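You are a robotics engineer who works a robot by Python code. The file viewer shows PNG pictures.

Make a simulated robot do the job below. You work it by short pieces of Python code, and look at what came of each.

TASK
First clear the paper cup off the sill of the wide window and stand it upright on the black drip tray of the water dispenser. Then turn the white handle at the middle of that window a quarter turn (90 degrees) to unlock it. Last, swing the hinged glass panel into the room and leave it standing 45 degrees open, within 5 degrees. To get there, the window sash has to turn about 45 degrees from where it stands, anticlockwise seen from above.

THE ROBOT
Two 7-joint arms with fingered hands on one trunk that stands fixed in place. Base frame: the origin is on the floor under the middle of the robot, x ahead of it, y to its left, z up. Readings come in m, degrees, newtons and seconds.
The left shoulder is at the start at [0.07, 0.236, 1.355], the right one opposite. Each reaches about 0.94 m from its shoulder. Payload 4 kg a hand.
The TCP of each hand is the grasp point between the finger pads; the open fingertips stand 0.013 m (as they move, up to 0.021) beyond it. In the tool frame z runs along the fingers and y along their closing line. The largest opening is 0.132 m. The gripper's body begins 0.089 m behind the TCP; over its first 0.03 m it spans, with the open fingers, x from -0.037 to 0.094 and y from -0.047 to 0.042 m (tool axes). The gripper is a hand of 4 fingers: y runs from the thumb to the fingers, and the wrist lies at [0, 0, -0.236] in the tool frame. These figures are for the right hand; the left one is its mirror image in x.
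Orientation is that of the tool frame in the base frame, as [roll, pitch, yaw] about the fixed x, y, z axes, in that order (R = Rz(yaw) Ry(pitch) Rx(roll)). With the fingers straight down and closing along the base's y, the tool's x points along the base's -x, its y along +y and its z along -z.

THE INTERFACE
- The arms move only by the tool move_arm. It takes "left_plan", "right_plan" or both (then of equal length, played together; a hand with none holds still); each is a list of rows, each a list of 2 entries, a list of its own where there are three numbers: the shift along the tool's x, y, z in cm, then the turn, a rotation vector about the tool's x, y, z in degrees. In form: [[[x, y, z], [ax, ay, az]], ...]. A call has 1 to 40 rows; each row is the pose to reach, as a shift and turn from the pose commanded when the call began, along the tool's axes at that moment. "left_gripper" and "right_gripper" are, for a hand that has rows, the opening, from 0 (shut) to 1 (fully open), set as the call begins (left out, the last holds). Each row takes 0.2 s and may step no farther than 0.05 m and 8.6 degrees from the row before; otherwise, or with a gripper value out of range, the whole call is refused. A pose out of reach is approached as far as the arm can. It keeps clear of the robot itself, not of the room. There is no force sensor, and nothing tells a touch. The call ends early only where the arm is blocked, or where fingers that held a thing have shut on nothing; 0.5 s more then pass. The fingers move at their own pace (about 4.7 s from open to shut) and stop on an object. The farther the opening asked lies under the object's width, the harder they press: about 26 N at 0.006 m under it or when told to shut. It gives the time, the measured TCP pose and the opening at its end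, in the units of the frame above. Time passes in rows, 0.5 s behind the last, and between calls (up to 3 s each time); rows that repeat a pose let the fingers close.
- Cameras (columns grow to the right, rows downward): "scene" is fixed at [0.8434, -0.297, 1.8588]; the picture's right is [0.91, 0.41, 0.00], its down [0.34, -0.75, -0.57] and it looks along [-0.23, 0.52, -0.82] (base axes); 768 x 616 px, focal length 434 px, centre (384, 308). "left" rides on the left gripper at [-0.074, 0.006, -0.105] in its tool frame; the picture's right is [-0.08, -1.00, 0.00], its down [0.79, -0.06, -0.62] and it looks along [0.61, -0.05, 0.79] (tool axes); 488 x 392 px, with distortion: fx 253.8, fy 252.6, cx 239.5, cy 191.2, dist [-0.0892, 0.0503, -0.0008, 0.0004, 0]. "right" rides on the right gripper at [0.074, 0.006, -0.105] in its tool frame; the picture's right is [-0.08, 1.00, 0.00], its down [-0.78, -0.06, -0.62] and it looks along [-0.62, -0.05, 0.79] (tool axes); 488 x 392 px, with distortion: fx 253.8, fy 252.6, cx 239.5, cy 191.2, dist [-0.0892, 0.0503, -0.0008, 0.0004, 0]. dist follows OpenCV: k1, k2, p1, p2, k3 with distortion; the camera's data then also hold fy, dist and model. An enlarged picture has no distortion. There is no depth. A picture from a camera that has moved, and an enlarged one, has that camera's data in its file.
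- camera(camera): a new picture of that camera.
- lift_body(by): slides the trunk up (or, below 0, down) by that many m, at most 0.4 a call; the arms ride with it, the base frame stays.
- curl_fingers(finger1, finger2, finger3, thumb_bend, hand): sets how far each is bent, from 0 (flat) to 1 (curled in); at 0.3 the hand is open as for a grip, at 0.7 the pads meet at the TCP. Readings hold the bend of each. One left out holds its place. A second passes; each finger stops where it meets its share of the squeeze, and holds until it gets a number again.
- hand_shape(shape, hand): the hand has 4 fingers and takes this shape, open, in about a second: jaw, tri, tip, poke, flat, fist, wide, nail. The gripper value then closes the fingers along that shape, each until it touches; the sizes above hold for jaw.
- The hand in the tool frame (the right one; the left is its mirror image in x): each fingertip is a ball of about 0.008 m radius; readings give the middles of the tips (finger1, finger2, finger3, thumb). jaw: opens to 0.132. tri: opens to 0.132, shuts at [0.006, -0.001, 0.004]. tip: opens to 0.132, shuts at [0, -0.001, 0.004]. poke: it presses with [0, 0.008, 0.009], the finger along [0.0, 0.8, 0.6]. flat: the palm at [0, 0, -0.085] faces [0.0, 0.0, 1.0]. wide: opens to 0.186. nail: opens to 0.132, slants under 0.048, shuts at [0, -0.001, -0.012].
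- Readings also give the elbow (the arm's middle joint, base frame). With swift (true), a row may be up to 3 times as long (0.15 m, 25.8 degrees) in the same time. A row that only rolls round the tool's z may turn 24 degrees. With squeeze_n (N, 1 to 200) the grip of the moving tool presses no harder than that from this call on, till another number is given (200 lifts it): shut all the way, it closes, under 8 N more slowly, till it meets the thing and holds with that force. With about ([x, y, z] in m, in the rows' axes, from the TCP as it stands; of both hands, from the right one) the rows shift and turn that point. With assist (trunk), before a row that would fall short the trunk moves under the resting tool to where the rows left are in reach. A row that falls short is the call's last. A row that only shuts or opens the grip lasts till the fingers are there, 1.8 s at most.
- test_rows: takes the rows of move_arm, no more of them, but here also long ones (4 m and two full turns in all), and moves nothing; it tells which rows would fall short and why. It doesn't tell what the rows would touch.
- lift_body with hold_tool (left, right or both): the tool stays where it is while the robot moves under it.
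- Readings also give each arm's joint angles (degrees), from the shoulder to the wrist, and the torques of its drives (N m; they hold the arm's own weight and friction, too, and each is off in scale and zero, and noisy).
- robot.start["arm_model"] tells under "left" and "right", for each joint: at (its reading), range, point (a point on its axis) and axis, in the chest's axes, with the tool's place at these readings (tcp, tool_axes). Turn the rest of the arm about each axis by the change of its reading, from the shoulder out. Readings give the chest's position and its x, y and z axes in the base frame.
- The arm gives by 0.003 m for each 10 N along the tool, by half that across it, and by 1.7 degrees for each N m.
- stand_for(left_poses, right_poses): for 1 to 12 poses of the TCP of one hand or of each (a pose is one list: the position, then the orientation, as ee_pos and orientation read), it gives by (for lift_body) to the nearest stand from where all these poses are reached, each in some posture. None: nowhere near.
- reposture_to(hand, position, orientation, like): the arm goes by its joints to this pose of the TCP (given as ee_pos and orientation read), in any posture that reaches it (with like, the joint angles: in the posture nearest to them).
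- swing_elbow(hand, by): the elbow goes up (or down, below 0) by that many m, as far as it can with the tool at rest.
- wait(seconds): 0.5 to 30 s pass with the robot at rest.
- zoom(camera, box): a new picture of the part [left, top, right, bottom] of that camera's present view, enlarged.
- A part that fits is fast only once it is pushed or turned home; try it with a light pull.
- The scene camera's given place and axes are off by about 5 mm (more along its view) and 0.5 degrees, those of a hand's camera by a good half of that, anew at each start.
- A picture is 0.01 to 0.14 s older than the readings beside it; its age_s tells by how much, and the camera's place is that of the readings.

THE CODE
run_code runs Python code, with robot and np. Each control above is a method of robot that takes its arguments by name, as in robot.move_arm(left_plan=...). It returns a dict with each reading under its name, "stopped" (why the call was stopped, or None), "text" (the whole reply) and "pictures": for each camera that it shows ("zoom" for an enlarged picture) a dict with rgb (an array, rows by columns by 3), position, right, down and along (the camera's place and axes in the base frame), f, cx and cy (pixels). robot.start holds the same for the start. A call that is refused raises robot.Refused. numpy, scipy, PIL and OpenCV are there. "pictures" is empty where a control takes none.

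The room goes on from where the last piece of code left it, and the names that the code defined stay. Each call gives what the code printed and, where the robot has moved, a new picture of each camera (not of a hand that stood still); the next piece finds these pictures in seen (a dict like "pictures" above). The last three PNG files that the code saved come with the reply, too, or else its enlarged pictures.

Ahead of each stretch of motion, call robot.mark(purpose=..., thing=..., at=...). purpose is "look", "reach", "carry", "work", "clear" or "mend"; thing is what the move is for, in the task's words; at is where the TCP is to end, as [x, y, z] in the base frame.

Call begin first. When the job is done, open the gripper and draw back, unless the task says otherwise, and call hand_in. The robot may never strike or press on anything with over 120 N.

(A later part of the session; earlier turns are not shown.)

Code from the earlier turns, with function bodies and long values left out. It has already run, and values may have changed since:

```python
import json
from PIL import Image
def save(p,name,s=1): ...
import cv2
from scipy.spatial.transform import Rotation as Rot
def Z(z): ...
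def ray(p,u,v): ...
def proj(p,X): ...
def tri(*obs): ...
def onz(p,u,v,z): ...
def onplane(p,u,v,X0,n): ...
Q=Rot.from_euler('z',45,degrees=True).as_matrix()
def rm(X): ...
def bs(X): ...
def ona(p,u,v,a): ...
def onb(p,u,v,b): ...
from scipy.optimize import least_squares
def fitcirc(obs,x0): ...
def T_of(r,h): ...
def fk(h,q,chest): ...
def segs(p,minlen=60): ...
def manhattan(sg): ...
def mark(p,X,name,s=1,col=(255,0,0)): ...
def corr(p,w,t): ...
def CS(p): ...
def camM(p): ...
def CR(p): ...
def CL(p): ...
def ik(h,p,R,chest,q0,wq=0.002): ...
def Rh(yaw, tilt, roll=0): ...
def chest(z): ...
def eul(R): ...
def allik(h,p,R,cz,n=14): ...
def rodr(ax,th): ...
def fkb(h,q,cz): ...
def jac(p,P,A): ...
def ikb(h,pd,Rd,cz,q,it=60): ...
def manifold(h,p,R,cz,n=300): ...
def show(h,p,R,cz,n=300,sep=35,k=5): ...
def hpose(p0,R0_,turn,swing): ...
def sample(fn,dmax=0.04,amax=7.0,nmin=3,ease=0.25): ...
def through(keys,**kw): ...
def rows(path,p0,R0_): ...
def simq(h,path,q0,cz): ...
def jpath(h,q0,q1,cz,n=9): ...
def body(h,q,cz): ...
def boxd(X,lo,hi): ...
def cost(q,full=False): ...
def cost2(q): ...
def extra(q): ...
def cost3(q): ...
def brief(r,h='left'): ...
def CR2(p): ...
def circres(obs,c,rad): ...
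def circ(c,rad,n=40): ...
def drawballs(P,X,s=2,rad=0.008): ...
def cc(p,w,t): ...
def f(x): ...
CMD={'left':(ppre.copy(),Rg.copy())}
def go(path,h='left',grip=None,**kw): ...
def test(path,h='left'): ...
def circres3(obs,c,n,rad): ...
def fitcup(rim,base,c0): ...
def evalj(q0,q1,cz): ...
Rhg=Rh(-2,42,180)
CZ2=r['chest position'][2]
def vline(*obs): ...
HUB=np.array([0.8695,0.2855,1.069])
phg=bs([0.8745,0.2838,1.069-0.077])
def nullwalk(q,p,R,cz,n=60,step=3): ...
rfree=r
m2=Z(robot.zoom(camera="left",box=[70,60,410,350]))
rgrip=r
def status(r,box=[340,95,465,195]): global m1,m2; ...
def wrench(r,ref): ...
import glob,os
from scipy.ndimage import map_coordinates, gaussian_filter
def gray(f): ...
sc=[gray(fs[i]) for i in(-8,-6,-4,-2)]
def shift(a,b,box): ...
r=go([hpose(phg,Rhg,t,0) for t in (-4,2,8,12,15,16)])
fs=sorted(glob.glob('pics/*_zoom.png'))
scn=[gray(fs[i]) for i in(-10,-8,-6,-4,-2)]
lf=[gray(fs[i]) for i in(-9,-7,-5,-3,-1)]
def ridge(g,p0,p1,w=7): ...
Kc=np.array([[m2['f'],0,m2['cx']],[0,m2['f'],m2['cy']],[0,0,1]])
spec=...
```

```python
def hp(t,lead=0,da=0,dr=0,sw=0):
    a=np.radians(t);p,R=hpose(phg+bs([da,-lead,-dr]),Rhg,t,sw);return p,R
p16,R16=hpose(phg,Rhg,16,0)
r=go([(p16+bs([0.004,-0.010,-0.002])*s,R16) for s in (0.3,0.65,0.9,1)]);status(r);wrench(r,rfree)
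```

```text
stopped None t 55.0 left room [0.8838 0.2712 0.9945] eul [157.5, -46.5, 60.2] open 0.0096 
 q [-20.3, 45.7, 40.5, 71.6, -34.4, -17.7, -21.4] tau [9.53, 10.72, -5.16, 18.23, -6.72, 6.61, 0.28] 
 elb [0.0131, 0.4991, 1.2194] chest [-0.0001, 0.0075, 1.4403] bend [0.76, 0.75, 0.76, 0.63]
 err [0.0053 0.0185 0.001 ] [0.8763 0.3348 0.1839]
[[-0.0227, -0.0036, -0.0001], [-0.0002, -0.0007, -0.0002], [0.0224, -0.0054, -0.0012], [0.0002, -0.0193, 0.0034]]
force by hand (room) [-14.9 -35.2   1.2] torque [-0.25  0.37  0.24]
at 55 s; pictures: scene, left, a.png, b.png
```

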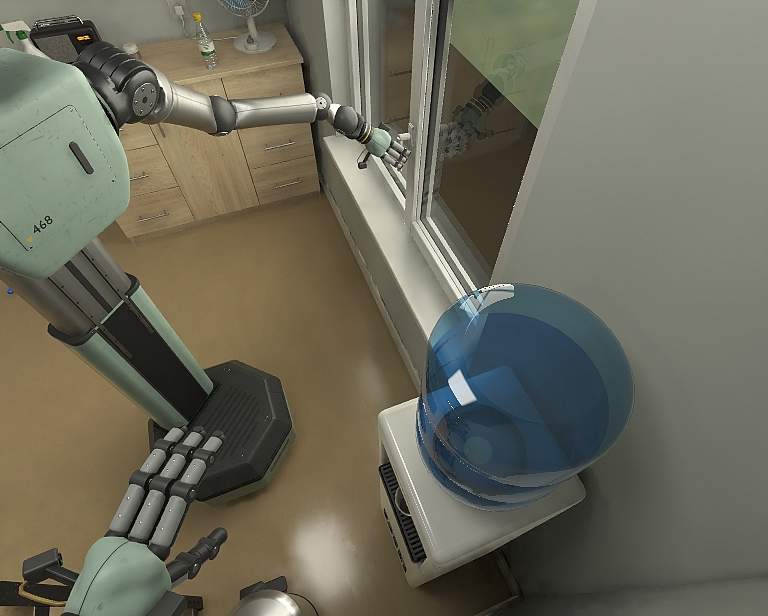

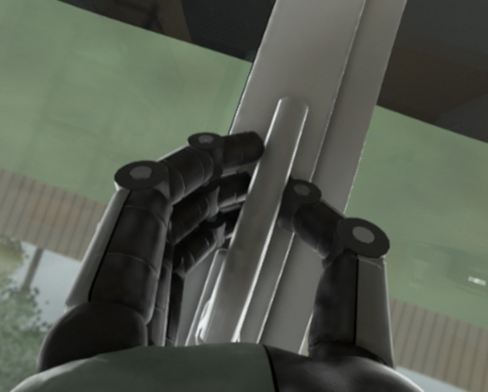

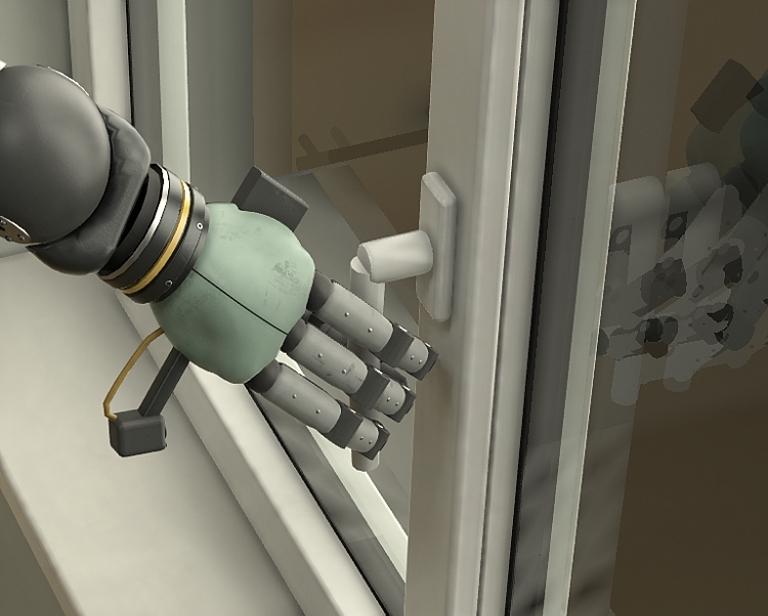

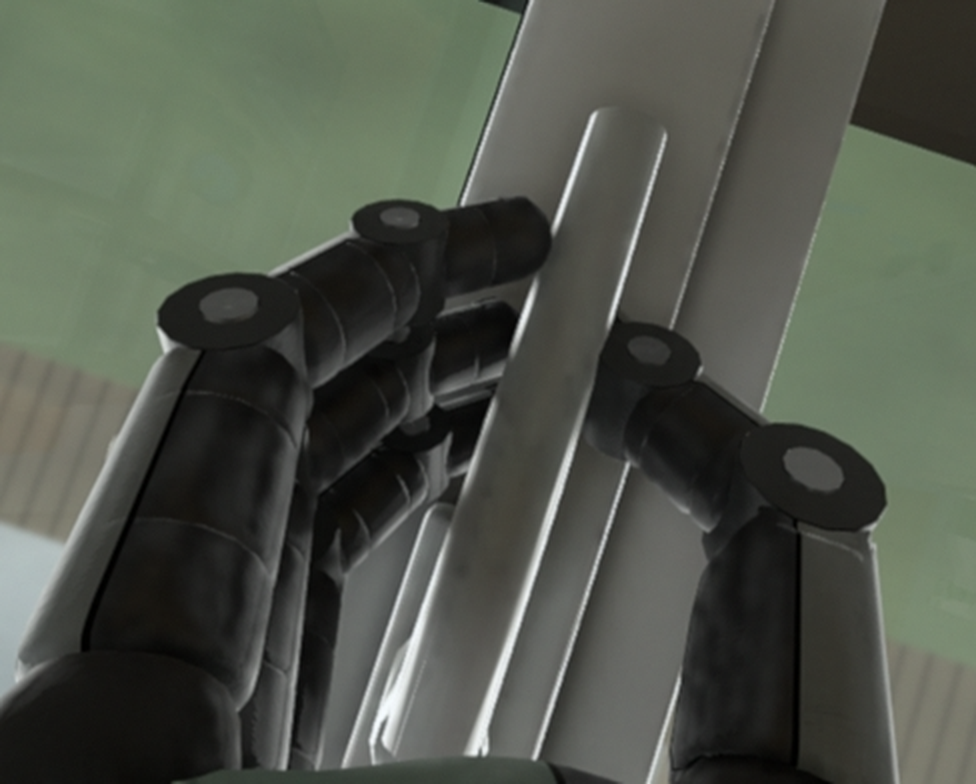

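```python
fs=sorted(glob.glob('pics/*_zoom.png'))
def loadpic(f):
    d=json.load(open(f[:-4]+'.json'));d={k:(np.array(v) if isinstance(v,list) else v) for k,v in d.items()};d['rgb']=np.array(Image.open(f).convert('RGB'));return d
spec6=spec+[[((576,160),(450,500)),((658,160),(548,500)),((765,40),(540,740))]]
for i,sp in zip((-11,-9,-7,-5,-3,-1),spec6):
    P_=CL(loadpic(fs[i]));g=gray(fs[i]);ls=[ridge(g,np.array(a)//2,np.array(b)//2,3) for a,b in sp];an=[];bb=[]
    for (k,_),a in zip(ls,(0.871,0.871,0.92)):
        A,B=ona(P_,k[0]+k[1]*75+.5,75.5,a),ona(P_,k[0]+k[1]*250+.5,250.5,a);an.append(np.degrees(np.arctan((B[1]-A[1])/(B[2]-A[2]))));bb.append(A[1])
    print(np.round(an,2),'lever-sash %.3f'%((an[0]+an[1])/2-an[2]),np.round(bb,4))
scn=[gray(fs[i]) for i in(-12,-10,-8,-6,-4,-2)]
for s in scn[1:]: print('hub',shift(scn[1],s,(350,170,465,290)),'refl tip',shift(scn[1],s,(610,385,645,412)),'refl hub',shift(scn[1],s,(622,168,668,205)))
```

```text
[-0.78  1.13  0.1 ] lever-sash 0.071 [0.2783 0.2928 0.317 ]
[-0.84  1.08  0.05] lever-sash 0.065 [0.2783 0.2927 0.3169]
[-0.85  1.1   0.06] lever-sash 0.061 [0.2781 0.2926 0.317 ]
[-0.76  1.17  0.14] lever-sash 0.062 [0.2788 0.2933 0.3173]
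[-0.83  1.04  0.02] lever-sash 0.082 [0.277  0.2916 0.3161]
[-1.16  1.08  0.11] lever-sash -0.150 [0.2784 0.2929 0.3174]
hub (array([-0.01,  0.  ]), 1.0) refl tip (array([-0.01,  0.01]), 1.0) refl hub (array([-0.  ,  0.02]), 1.0)
hub (array([-2.  ,  0.52]), 0.998) refl tip (array([-2.01,  0.31]), 0.997) refl hub (array([-2.52,  0.35]), 0.994)
hub (array([ 0.27, -0.09]), 0.999) refl tip (array([ 0.27, -0.12]), 0.996) refl hub (array([ 0.23, -0.08]), 0.997)
hub (array([-1.98,  0.5 ]), 0.997) refl tip (array([-1.98,  0.4 ]), 0.997) refl hub (array([-2.48,  0.32]), 0.993)
hub (array([-1.97,  0.48]), 0.997) refl tip (array([-1.98,  0.4 ]), 0.997) refl hub (array([-2.51,  0.37]), 0.993)
at 55 s; pictures: none, as the robot has not moved
```

```python
Ry_=Rot.from_euler('z',17,degrees=True).as_matrix();cl=bs([0.872,0.2855,0])
phg2=cl+Ry_@(phg-cl)+bs([0.0005,0,-0.019]);Rhg2=Ry_@Rhg;print(rm(phg2))
print(rm(phg2+np.array(rgrip['left_fingertips'])@Rhg2.T))
for nm,(p,R) in [('g',(phg2,Rhg2)),('90',hpose(phg2,Rhg2,95,0)),('90/20',hpose(phg2,Rhg2,90,20)),('90/35',hpose(phg2,Rhg2,90,35)),('90/46',hpose(phg2,Rhg2,90,46))]:
    print(nm,rm(p),p-0.236*R[:,2]);show('left',p,R,CZ2,300,25,3)
test([(phg2,Rhg2)]+[hpose(phg2,Rhg2,t,0) for t in np.linspace(0,100,11)[1:]]+[hpose(phg2,Rhg2,90,s) for s in np.linspace(0,47,21)])
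```

```text
[0.8754 0.2846 0.973 ]
[[0.8664 0.2731 0.952 ]
 [0.8829 0.2743 0.9697]
 [0.8897 0.2919 0.9898]
 [0.8734 0.2989 0.9712]]
g [0.8754 0.2846 0.973 ] [0.3301 0.6684 1.1309]
     m 62 [ -4  85 -40  77 -13 -32  41] elb [0.09 0.58 1.39]
     m 60 [ 19  86 -65  77 -12 -32  45] elb [0.1  0.58 1.39]
     m 56 [ 42  86 -90  78 -12 -31  47] elb [0.11 0.58 1.4 ]
90 [0.8754 0.1899 1.0783] [0.2509 0.7475 1.1097]
     m 47 [-18  47  39  59 -36  32  44] elb [0.03 0.5  1.22]
     m 40 [-26  71 -18  58  42  30 107] elb [0.05 0.56 1.32]
     m 38 [-28  54  26  63 -11  37  65] elb [0.01 0.53 1.25]
90/20 [0.7085 0.1472 1.0699] [0.1822 0.5182 1.1153]
     m 29 [-34   7  48 113 -21  -4  38] elb [-0.1   0.3   1.14]
     m 17 [-15  -5  67 111 -47 -10  26] elb [-0.01  0.23  1.1 ]
     m 17 [-48  24  32 113   5  -2  51] elb [-0.14  0.39  1.21]
90/35 [0.5984 0.0791 1.0699] [0.1823 0.3396 1.1153]
     m 16 [-46  33 -12 128  63 -17  30] elb [-0.12  0.42  1.21]
     m 14 [-47   8   7 129  35 -11  23] elb [-0.16  0.29  1.18]
     m  3 [-38 -19  28 130   3  -9  14] elb [-0.11  0.14  1.16]
90/46 [0.5309 0.0122 1.0699] [0.2118 0.2118 1.1153]
     m 15 [-36   3 -20 128  67  -4   3] elb [-0.11  0.24  1.14]
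     m  2 [-41 -20  -4 130  39   1  -2] elb [-0.12  0.12  1.17]
32 left hand would fall short: row 31 (row 31: the arm would meet the robot's body; short by 0.009 m and 1.0 degrees; another posture of the arm reaches the last pose; with assist the robot looks for a place from which the rows are in reach)
left fingertips at the last pose, as now bent (base frame): [[0.385, 0.36, 1.071], [0.368, 0.375, 1.069], [0.349, 0.387, 1.06], [0.37, 0.373, 1.05]]
at 55 s; pictures: scene
```

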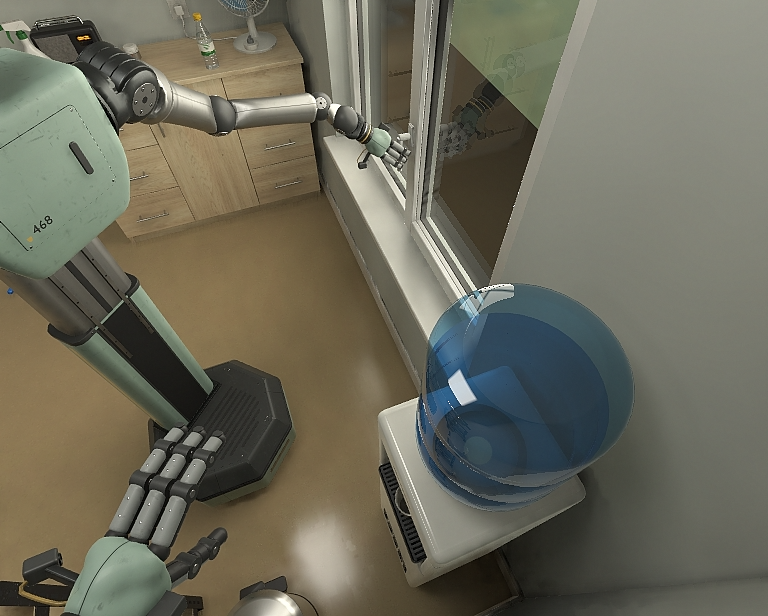

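```python
phg2=phg2+bs([0.0012,0,0])
robot.mark(purpose="mend",thing="white handle of the window",at=phg2.tolist())
path=through([CMD['left'],hpose(phg+bs([0.001,0,-0.002]),Rhg,3,0),(phg2,Rhg2)],dmax=0.012,amax=5)
r=go(path,grip=0.25)
r=go([CMD['left']],grip=0.0);status(r);rgrip2=r
p,R=T_of(r,'left');print(rm(p+np.array(r['left_fingertips'])@R.T))
```

```text
stopped None t 57.2 left room [0.8756 0.2849 0.9727] eul [-179.7, -47.9, 59.6] open 0.0345 
 q [-17.6, 44.8, 27.8, 77.2, -14.6, -43.3, -23.0] tau [3.62, 16.27, 7.66, 6.57, 1.32, 0.41, -0.13] 
 elb [0.0255, 0.4901, 1.2072] chest [0.0044, 0.002, 1.4394] bend [0.6, 0.6, 0.61, 0.59]
 err [-0.001   0.0003 -0.0003] [ 0.003  -0.0993  0.2682]
stopped None t 59.5 left room [0.8767 0.2856 0.9711] eul [180.0, -47.8, 59.9] open 0.0102 
 q [-17.6, 44.7, 28.0, 77.0, -14.8, -43.0, -22.9] tau [4.3, 15.82, 7.09, 6.23, 0.97, 0.37, -0.2] 
 elb [0.0265, 0.4907, 1.2044] chest [0.0043, 0.0024, 1.4394] bend [0.69, 0.69, 0.75, 0.65]
 err [ 0.0002  0.001  -0.0019] [-0.0742 -0.2     0.067 ]
[[-0.0215, 0.0105, 0.005], [-0.0006, 0.0087, 0.0047], [0.0234, -0.0024, -0.0003], [-0.0002, -0.0149, 0.0018]]
[[0.8691 0.2727 0.9518]
 [0.882  0.278  0.9675]
 [0.8911 0.2919 0.9886]
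 [0.8741 0.3003 0.9697]]
at 59 s; pictures: scene, right, left, a.png, b.png
```

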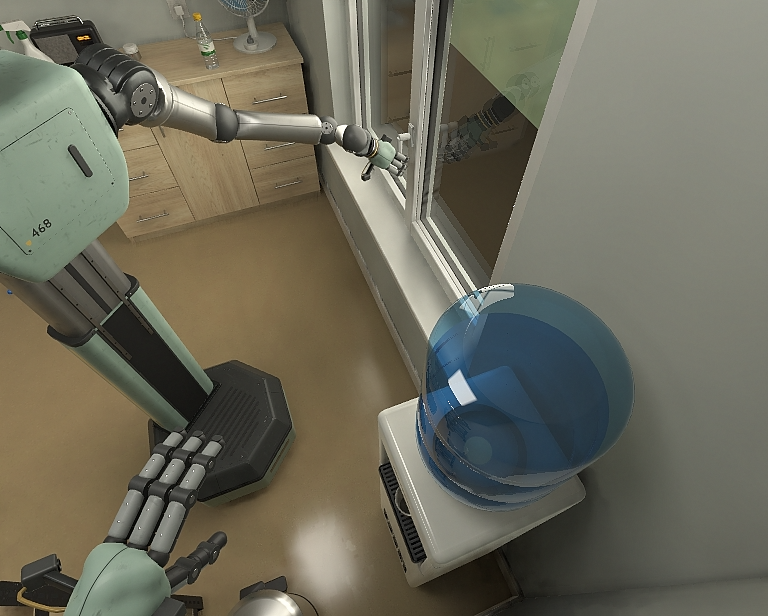

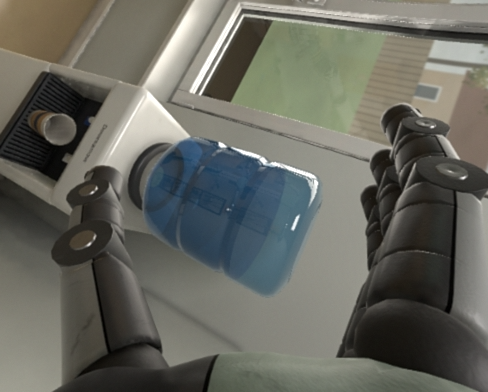

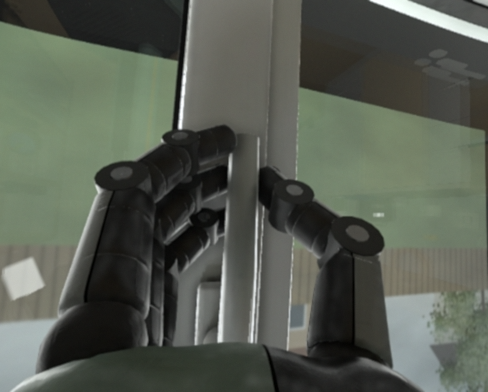

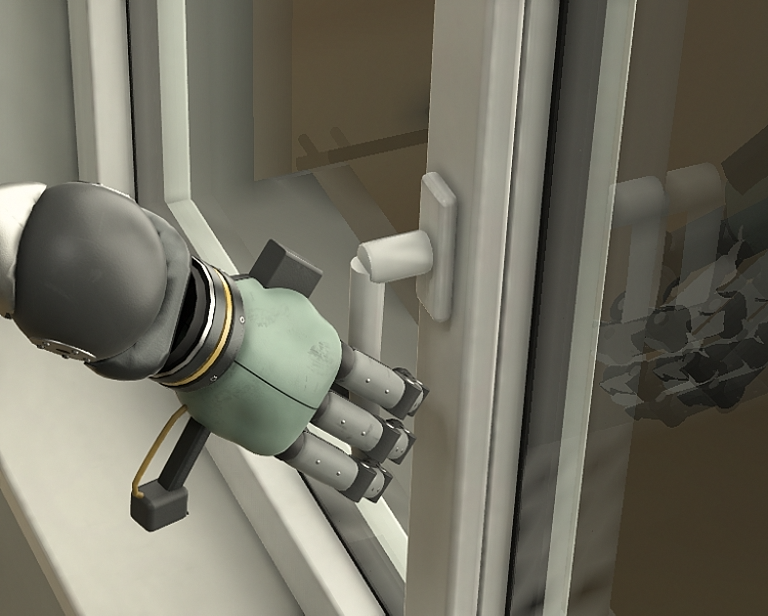

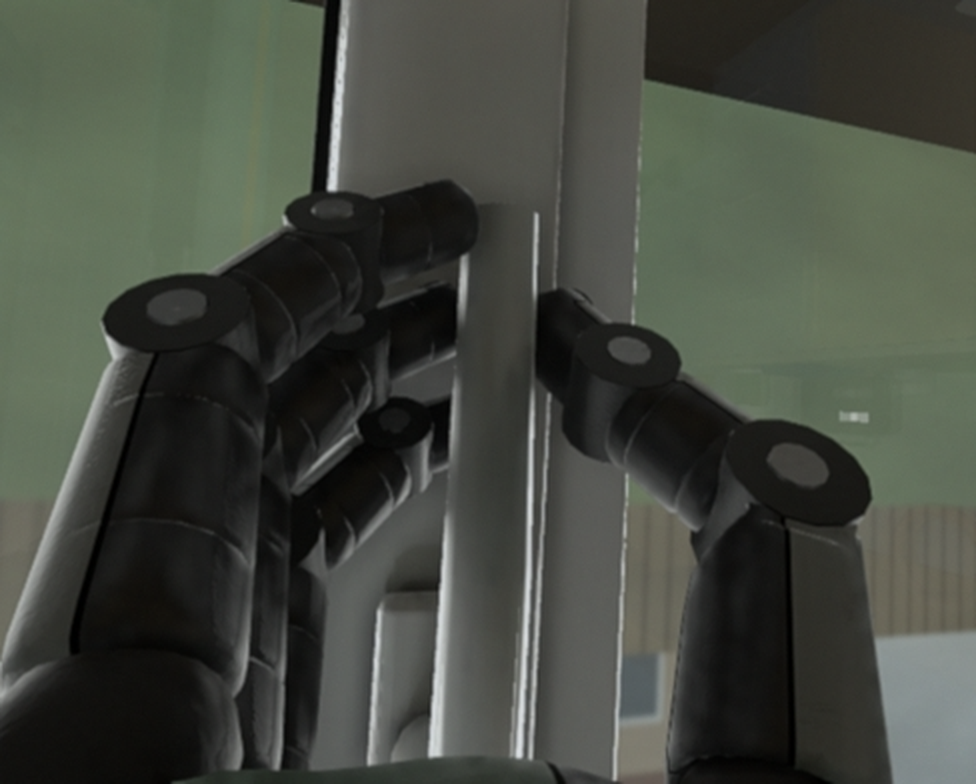

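```python
def hp(t,lead=0,da=0,dr=0,sw=0): return hpose(phg2+bs([da,-lead,-dr]),Rhg2,t,sw)
robot.mark(purpose="work",thing="white handle of the window",at=hp(90)[0].tolist())
r=go([hp(5*s,0.016*s,0.001*s) for s in (0.15,0.4,0.65,0.87,1)]);status(r);wrench(r,rgrip2)
p,R=T_of(r,'left');print(rm(p+np.array(r['left_fingertips'])@R.T))
```

```text
stopped None t 61.0 left room [0.8779 0.2752 0.9741] eul [174.1, -46.5, 65.2] open 0.0108 
 q [-15.4, 43.3, 29.6, 77.4, -17.7, -43.5, -21.0] tau [12.74, 10.48, -2.4, 18.56, -3.57, 5.91, 0.09] 
 elb [0.0304, 0.4847, 1.1993] chest [-0.0011, 0.0045, 1.44] bend [0.73, 0.72, 0.76, 0.63]
 err [ 0.0004  0.0149 -0.0007] [ 1.1521  0.0156 -0.0258]
[[-0.0229, 0.0008, 0.0022], [-0.0004, 0.004, 0.0031], [0.0223, -0.0035, -0.0005], [0.0002, -0.0218, 0.0039]]
force by hand (room) [ -5.3 -30.2   1.1] torque [-0.32 -0.2   0.03]
[[0.8649 0.2693 0.956 ]
 [0.881  0.2717 0.972 ]
 [0.891  0.2838 0.9904]
 [0.8749 0.2968 0.97  ]]
at 61 s; pictures: scene, left, a.png, b.png
```

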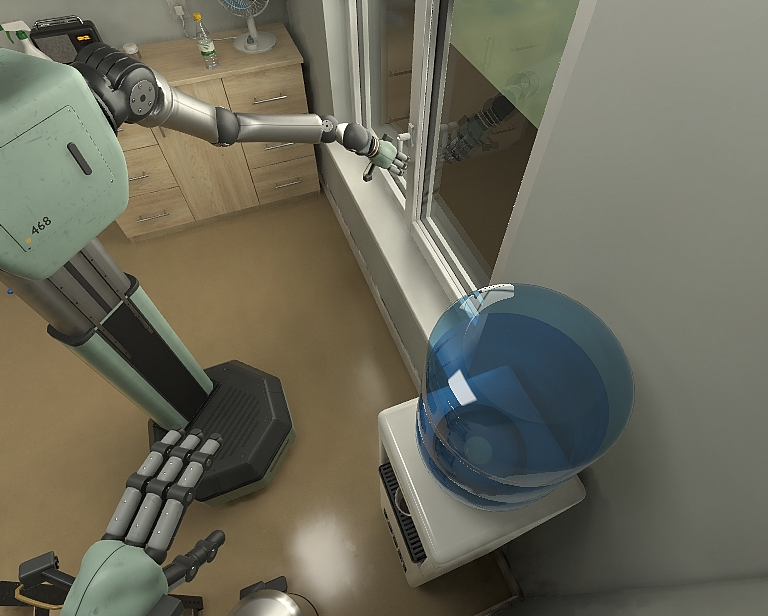

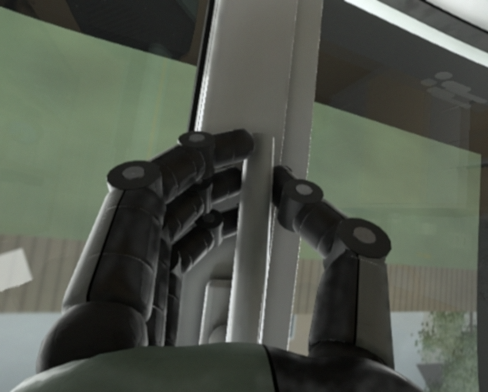

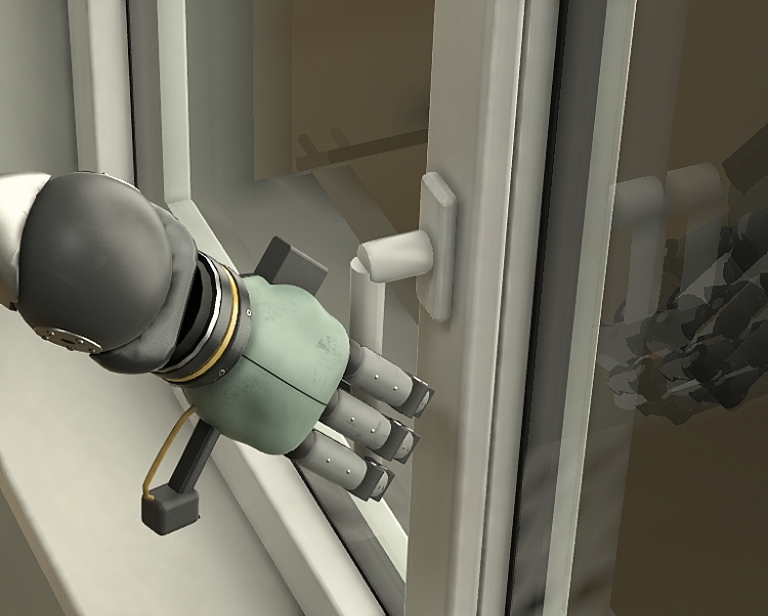

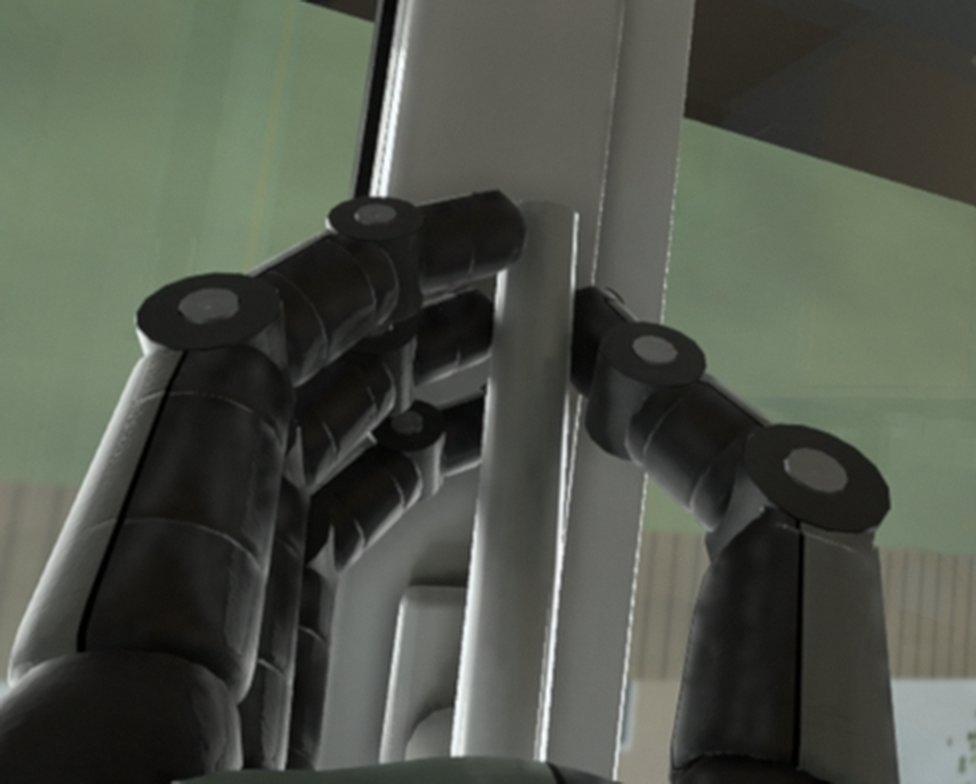

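```python
g=cv2.cvtColor(m2['rgb'],cv2.COLOR_RGB2GRAY).astype(np.float32);P_=CL(m2)
for (a_,b_),a in zip([((497,290),(455,740)),((576,230),(541,740)),((624,40),(596,280))],(0.87,0.87,0.92)):
    k,e=ridge(g,np.array(a_)//2,np.array(b_)//2,3);A,B=ona(P_,k[0]+k[1]*120+.5,120.5,a),ona(P_,k[0]+k[1]*350+.5,350.5,a);print(A,B,np.degrees(np.arctan((B[1]-A[1])/(B[2]-A[2]))),e)
```

```text
[0.87   0.2728 0.9551] [0.87   0.2758 1.0437] 1.9483012550989143 0.2410202013502385
[0.87   0.2881 0.9518] [0.87   0.2947 1.0439] 4.081309854630661 0.3106687421479535
[0.92   0.3178 0.9345] [0.92   0.3187 1.0658] 0.4152941963729053 0.1047072883101805
at 61 s; pictures: none, as the robot has not moved
```

```python
def lever(r):
    p,R=T_of(r,'left');t=rm(p+np.array(r['left_fingertips'])@R.T);v=t-HUB
    rad=np.hypot(v[:,1],v[:,2]);an=np.degrees(np.arctan2(-v[:,1],-v[:,2]))
    print('tips a',t[:,0],'rad',rad,'ang',an.round(1),'lever~%.1f'%(an[3]+np.degrees(np.arcsin(0.0153/rad[3]))))
lever(r)
path=sample(lambda s:hp(5+35*s,0.016+0.002*s,0.001),amax=3.5)
r=go(path);status(r);wrench(r,rgrip2);lever(r)
```

```text
tips a [0.8649 0.881  0.891  0.8749] rad [0.1141 0.098  0.0786 0.0996] ang [ 8.1  8.1  1.2 -6.5] lever~2.3
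stopped None t 64.1 left room [0.8777 0.2233 0.9979] eul [137.1, -27.4, 88.5] open 0.0107 
 q [-7.6, 35.8, 50.0, 73.2, -45.8, -28.5, -4.9] tau [17.73, 18.48, -0.71, 20.81, -2.75, 7.23, 0.13] 
 elb [0.0537, 0.4585, 1.1723] chest [0.0031, 0.0075, 1.4412] bend [0.74, 0.72, 0.76, 0.63]
 err [ 0.0001  0.014  -0.0097] [1.4655 0.1903 0.0095]
[[-0.0229, 0.0015, 0.001], [-0.0001, 0.0033, 0.0032], [0.0223, -0.0035, -0.0005], [0.0003, -0.0223, 0.0039]]
force by hand (room) [ -3.2 -32.3  18. ] torque [0.62 0.12 1.08]
tips a [0.864  0.8808 0.8907 0.8745] rad [0.1124 0.0968 0.0776 0.0986] ang [43.6 42.6 36.2 28.1] lever~37.0
at 64 s; pictures: scene, left, a.png, b.png
```

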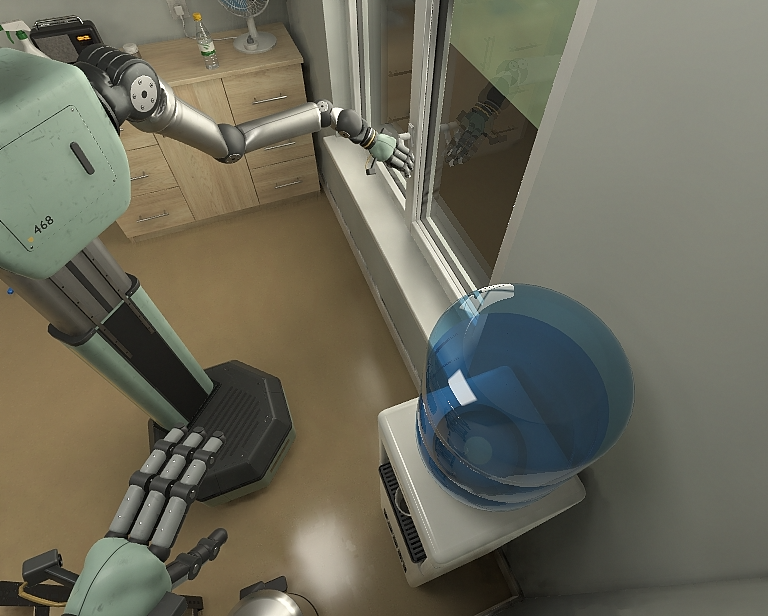

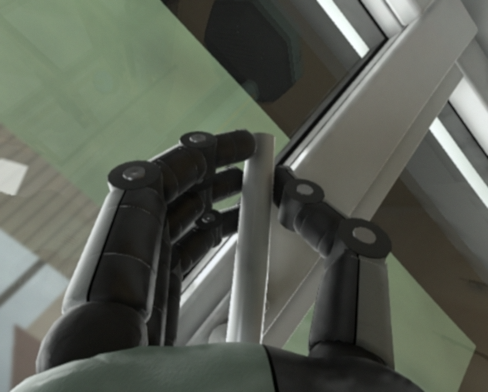

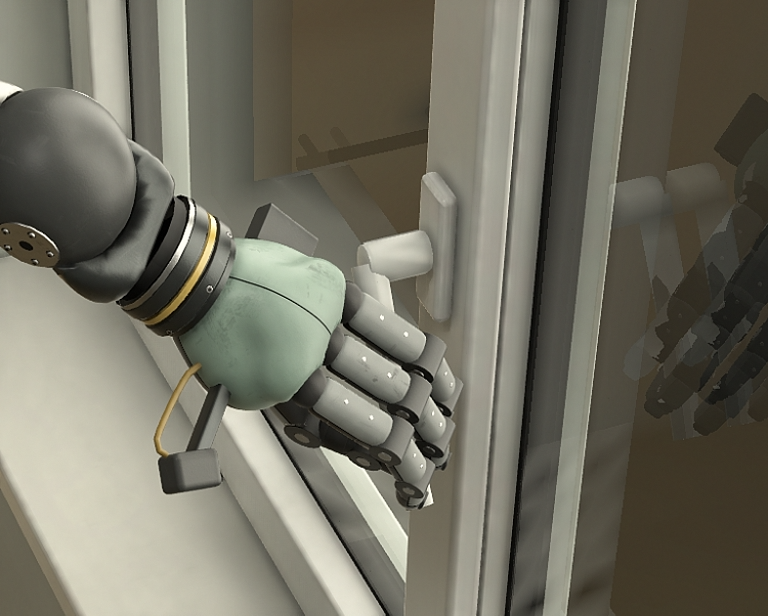

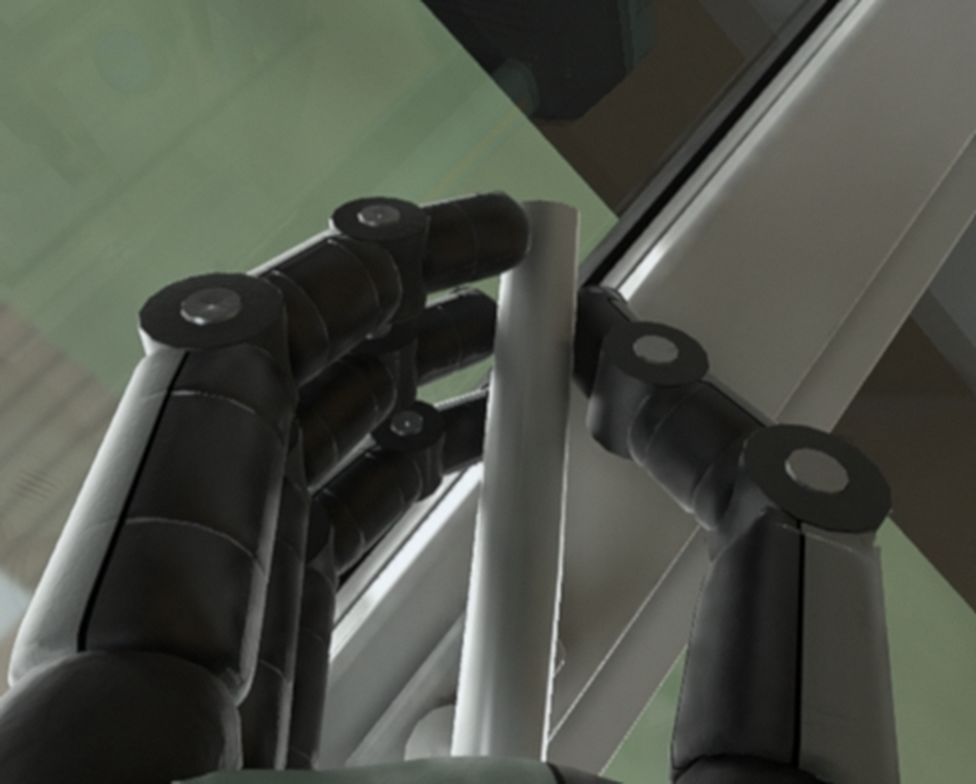

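```python
path=sample(lambda s:hp(40+48*s,0.018-0.001*s,0.001),amax=4)
if test(path):
    r=go(path);status(r,[340,85,465,185]);wrench(r,rgrip2);lever(r)
```

```text
17 every row is in reach
left fingertips at the last pose, as now bent (base frame): [[0.49, 0.732, 1.088], [0.491, 0.755, 1.086], [0.483, 0.776, 1.077], [0.486, 0.751, 1.06]]
stopped None t 67.8 left room [0.8742 0.1916 1.0658] eul [104.2, 8.6, 94.5] open 0.0106 
 q [1.2, 37.6, 65.8, 53.0, -68.7, -0.8, 12.2] tau [18.38, 30.49, 6.78, 19.67, -0.8, 8.44, 0.07] 
 elb [0.0874, 0.47, 1.1826] chest [0.0053, 0.0064, 1.4395] bend [0.74, 0.72, 0.76, 0.63]
 err [-0.0034  0.0026 -0.0177] [ 1.5667  0.2581 -0.204 ]
[[-0.0228, -0.0001, 0.0009], [-0.0001, 0.0033, 0.0032], [0.0223, -0.0035, -0.0005], [0.0003, -0.0223, 0.0039]]
force by hand (room) [  8.1 -16.7  30. ] torque [-0.13  0.28 -0.33]
tips a [0.8602 0.8773 0.8872 0.8709] rad [0.1117 0.0963 0.0773 0.0986] ang [89.9 89.5 82.7 75. ] lever~83.9
at 68 s; pictures: scene, left, a.png, b.png
```

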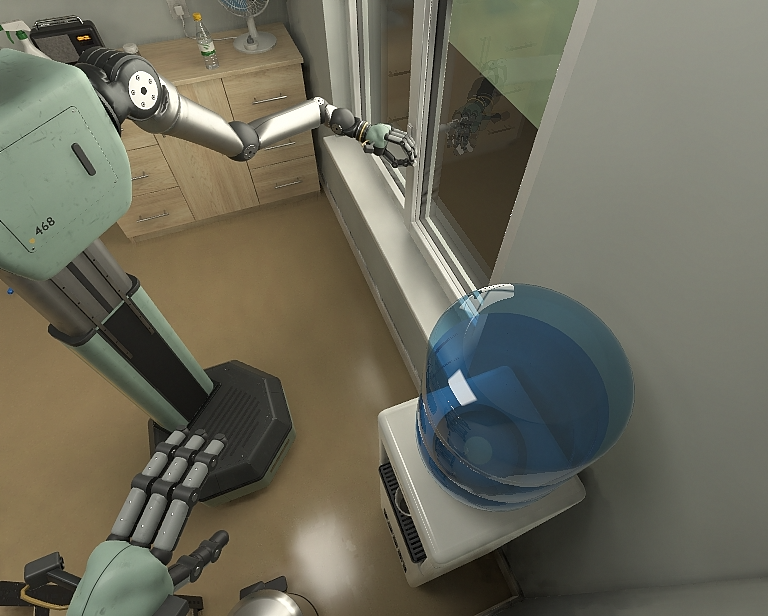

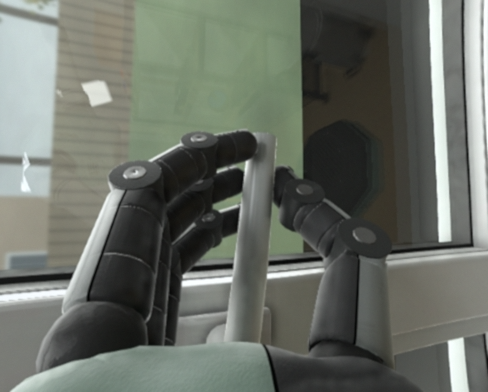

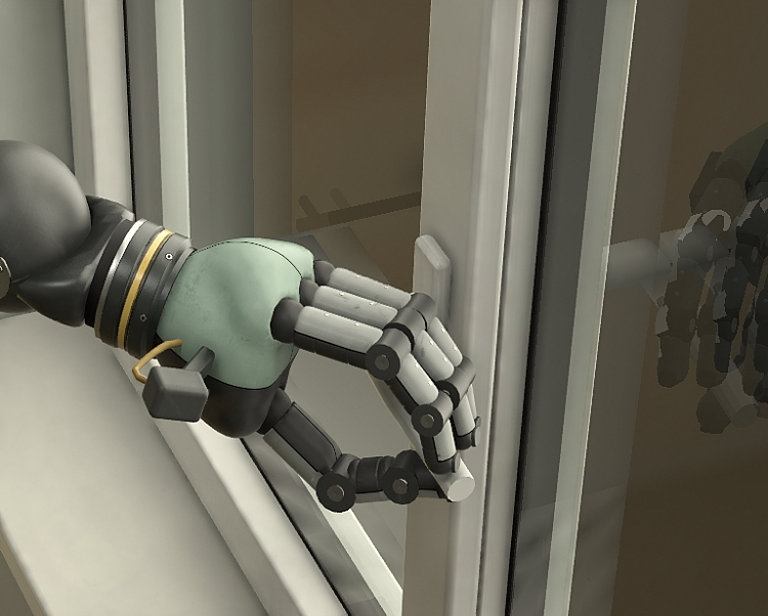

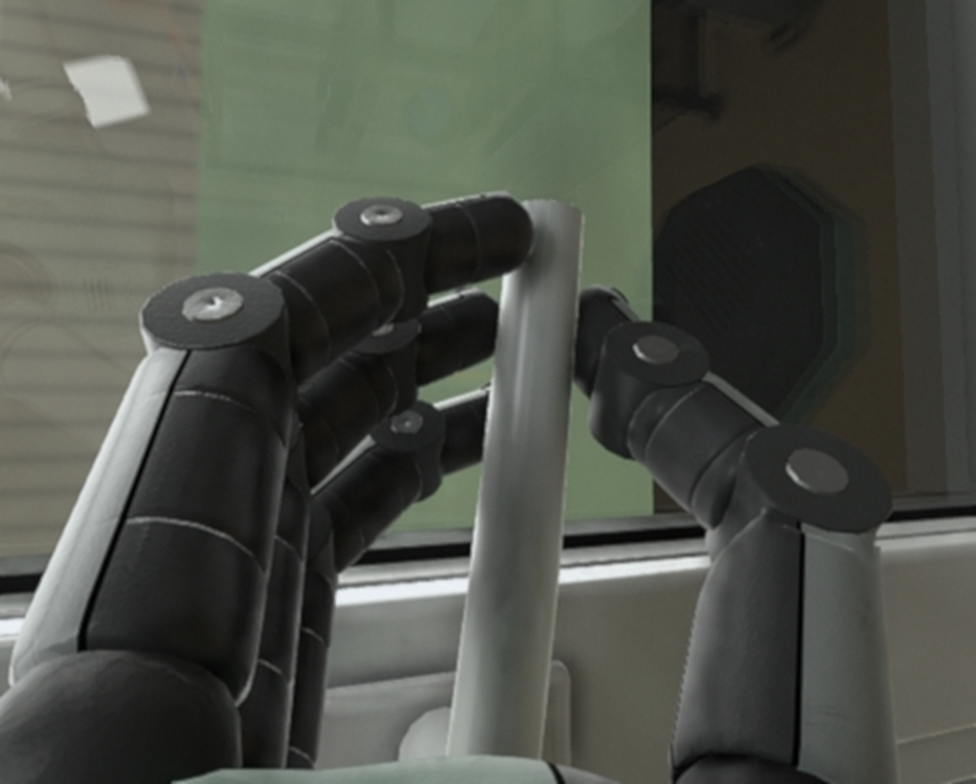

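```python
P_=CL(m2);A,B=ona(P_,540/2,290/2,0.867),ona(P_,496/2,740/2,0.865);print(A,B,np.degrees(np.arctan2(B[1]-A[1],B[2]-A[2])))
path=sample(lambda s:hp(88+6*s,0.017,0.001-0.002*s),amax=3)
r=go(path);status(r,[340,85,465,185]);wrench(r,rgrip2);lever(r)
```

```text
[0.867  0.1819 1.0554] [0.865  0.2682 1.0647] 83.83661644635018
stopped None t 68.8 left room [0.8733 0.1922 1.0781] eul [100.0, 13.5, 93.7] open 0.0112 
 q [1.0, 38.4, 66.5, 50.7, -70.4, 4.1, 15.1] tau [18.92, 34.0, 10.29, 21.94, -0.21, 9.53, 0.21] 
 elb [0.0872, 0.4714, 1.1877] chest [0.0072, 0.0083, 1.4402] bend [0.75, 0.73, 0.76, 0.63]
 err [-0.0023  0.0012 -0.0154] [ 1.3736  0.1564 -0.5531]
[[-0.0223, -0.0002, -0.0004], [0.0004, 0.0021, 0.0025], [0.0223, -0.0035, -0.0005], [-0.0001, -0.0232, 0.0061]]
force by hand (room) [  5.3 -12.1  37.4] torque [-0.06  0.43 -0.02]
tips a [0.8586 0.8759 0.8862 0.871 ] rad [0.1103 0.0952 0.0769 0.0999] ang [97.4 96.4 90.5 81.9] lever~90.7
at 69 s; pictures: scene, left, a.png, b.png
```

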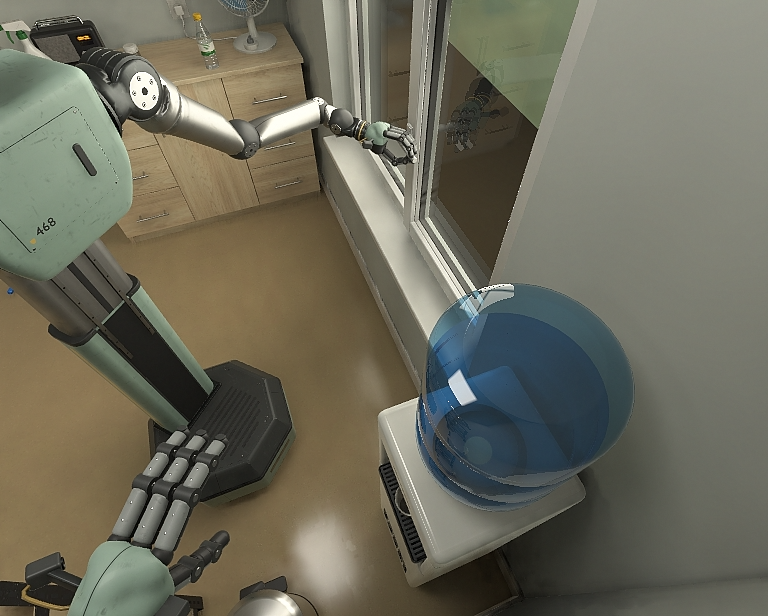

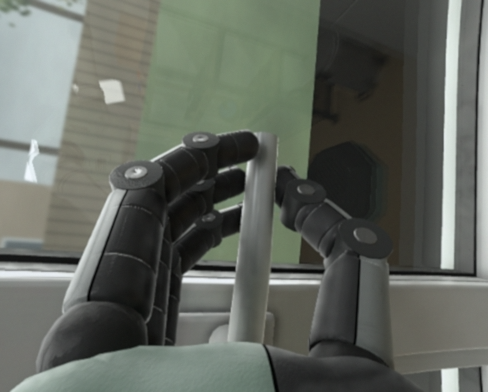

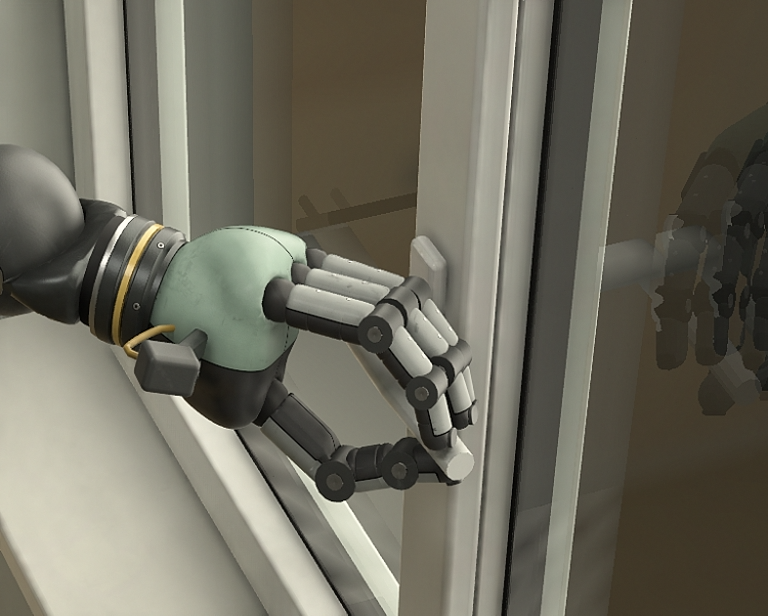

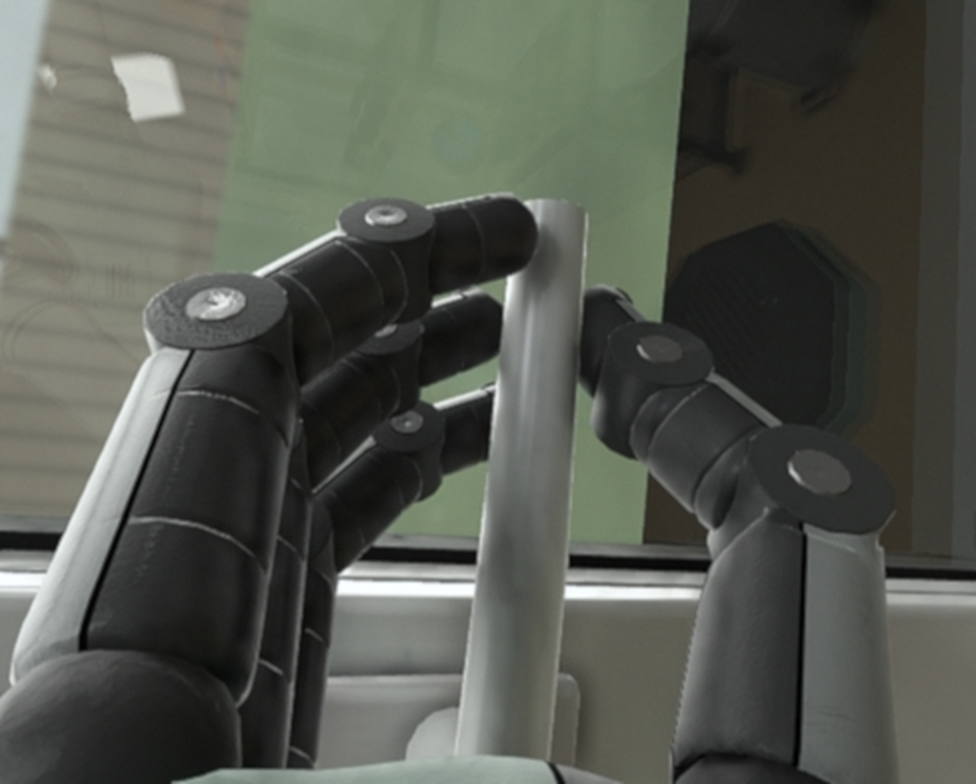

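```python
P_=CL(m2);A,B=ona(P_,546/2,290/2,0.866),ona(P_,504.5/2,740/2,0.863);print(A,B,np.degrees(np.arctan2(B[1]-A[1],B[2]-A[2])))
un=[hp(94-4*s,0.017-0.014*s,-0.001,0,1.0*s*s) for s in (0.25,0.65,1)]
def sp(s): return hp(90,0.003,-0.001,0,s)
test(un+[sp(s) for s in np.arange(2,47,1.5)]);print(list(enumerate(np.arange(2,47,1.5).tolist(),4)))
sq=simq('left',un+[sp(s) for s in np.arange(2,47,1.5)],r['left_joint angles'],CZ2)
for (q,e,P),s in list(zip(sq[3:],np.arange(2,47,1.5)))[::3]: print(s,q.round(),round(e,4),P[3])
```

```text
[0.866  0.1823 1.0665] [0.863  0.2694 1.0665] 89.96082637300276
33 every row is in reach
left fingertips at the last pose, as now bent (base frame): [[0.384, 0.374, 1.076], [0.368, 0.391, 1.074], [0.348, 0.401, 1.065], [0.37, 0.386, 1.049]]
[(4, 2.0), (5, 3.5), (6, 5.0), (7, 6.5), (8, 8.0), (9, 9.5), (10, 11.0), (11, 12.5), (12, 14.0), (13, 15.5), (14, 17.0), (15, 18.5), (16, 20.0), (17, 21.5), (18, 23.0), (19, 24.5), (20, 26.0), (21, 27.5), (22, 29.0), (23, 30.5), (24, 32.0), (25, 33.5), (26, 35.0), (27, 36.5), (28, 38.0), (29, 39.5), (30, 41.0), (31, 42.5), (32, 44.0), (33, 45.5)]
2.0 [ -1.  33.  68.  59. -68.   0.  15.] 0.0 [0.0819 0.4508 1.1637]
6.5 [ -3.  22.  73.  76. -66.  -5.  20.] 0.0 [0.0653 0.3932 1.1274]
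11.0 [ -4.  11.  75.  90. -64.  -9.  22.] 0.0 [0.0549 0.3363 1.1053]
15.5 [ -5.   2.  77. 101. -61. -12.  23.] 0.0 [0.0492 0.2781 1.0937]
20.0 [ -5.  -8.  78. 110. -58. -14.  21.] 0.0 [0.0478 0.218  1.0919]
24.5 [ -5. -19.  78. 118. -54. -16.  18.] 0.0 [0.051  0.1562 1.1008]
29.0 [-17. -23.  63. 125. -36. -13.  17.] 0.0199 [-0.0069  0.1274  1.118 ]
33.5 [-33. -23.  38. 129.  -9. -10.  15.] 0.0003 [-0.0868  0.1193  1.1525]
38.0 [-40. -23.  22. 131.   9.  -7.   8.] 0.0 [-0.1113  0.1122  1.1707]
42.5 [-42. -23.   8. 132.  25.  -3.   1.] 0.0 [-0.1175  0.1054  1.1784]
at 69 s; pictures: scene
```

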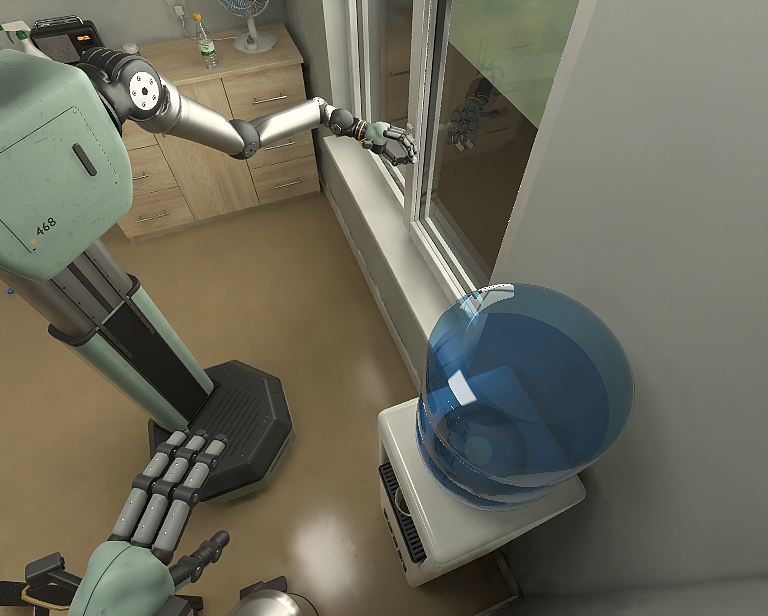

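```python
robot.mark(purpose="work",thing="hinged glass panel (window sash)",at=sp(45)[0].tolist())
angs=[2,3.4,5,6.8,8.7,10.6,12.5,14.4,16.2,17.8,19,19.7,20]
r=go(un+[sp(s) for s in angs]);status(r,[270,100,520,330]);wrench(r,rgrip2)
```

```text
stopped None t 72.3 left room [0.7075 0.149  1.0738] eul [101.4, 10.3, 114.2] open 0.0098 
 q [-6.2, -7.8, 77.1, 110.3, -57.3, -13.7, 22.5] tau [4.39, 9.21, 0.27, 13.8, 0.97, 3.34, -0.16] 
 elb [0.0398, 0.2187, 1.092] chest [0.0034, 0.001, 1.4403] bend [0.72, 0.72, 0.76, 0.64]
 err [-0.0012  0.0018  0.0009] [ 0.1006  0.1425 -0.3621]
[[-0.023, 0.0041, 0.0018], [0.0, 0.0051, 0.0039], [0.0223, -0.0035, -0.0005], [0.0001, -0.0205, 0.0042]]
force by hand (room) [-11.7 -17.6  10.9] torque [ 0.58 -1.04  5.17]
at 72 s; pictures: scene, right, left, a.png, b.png
```

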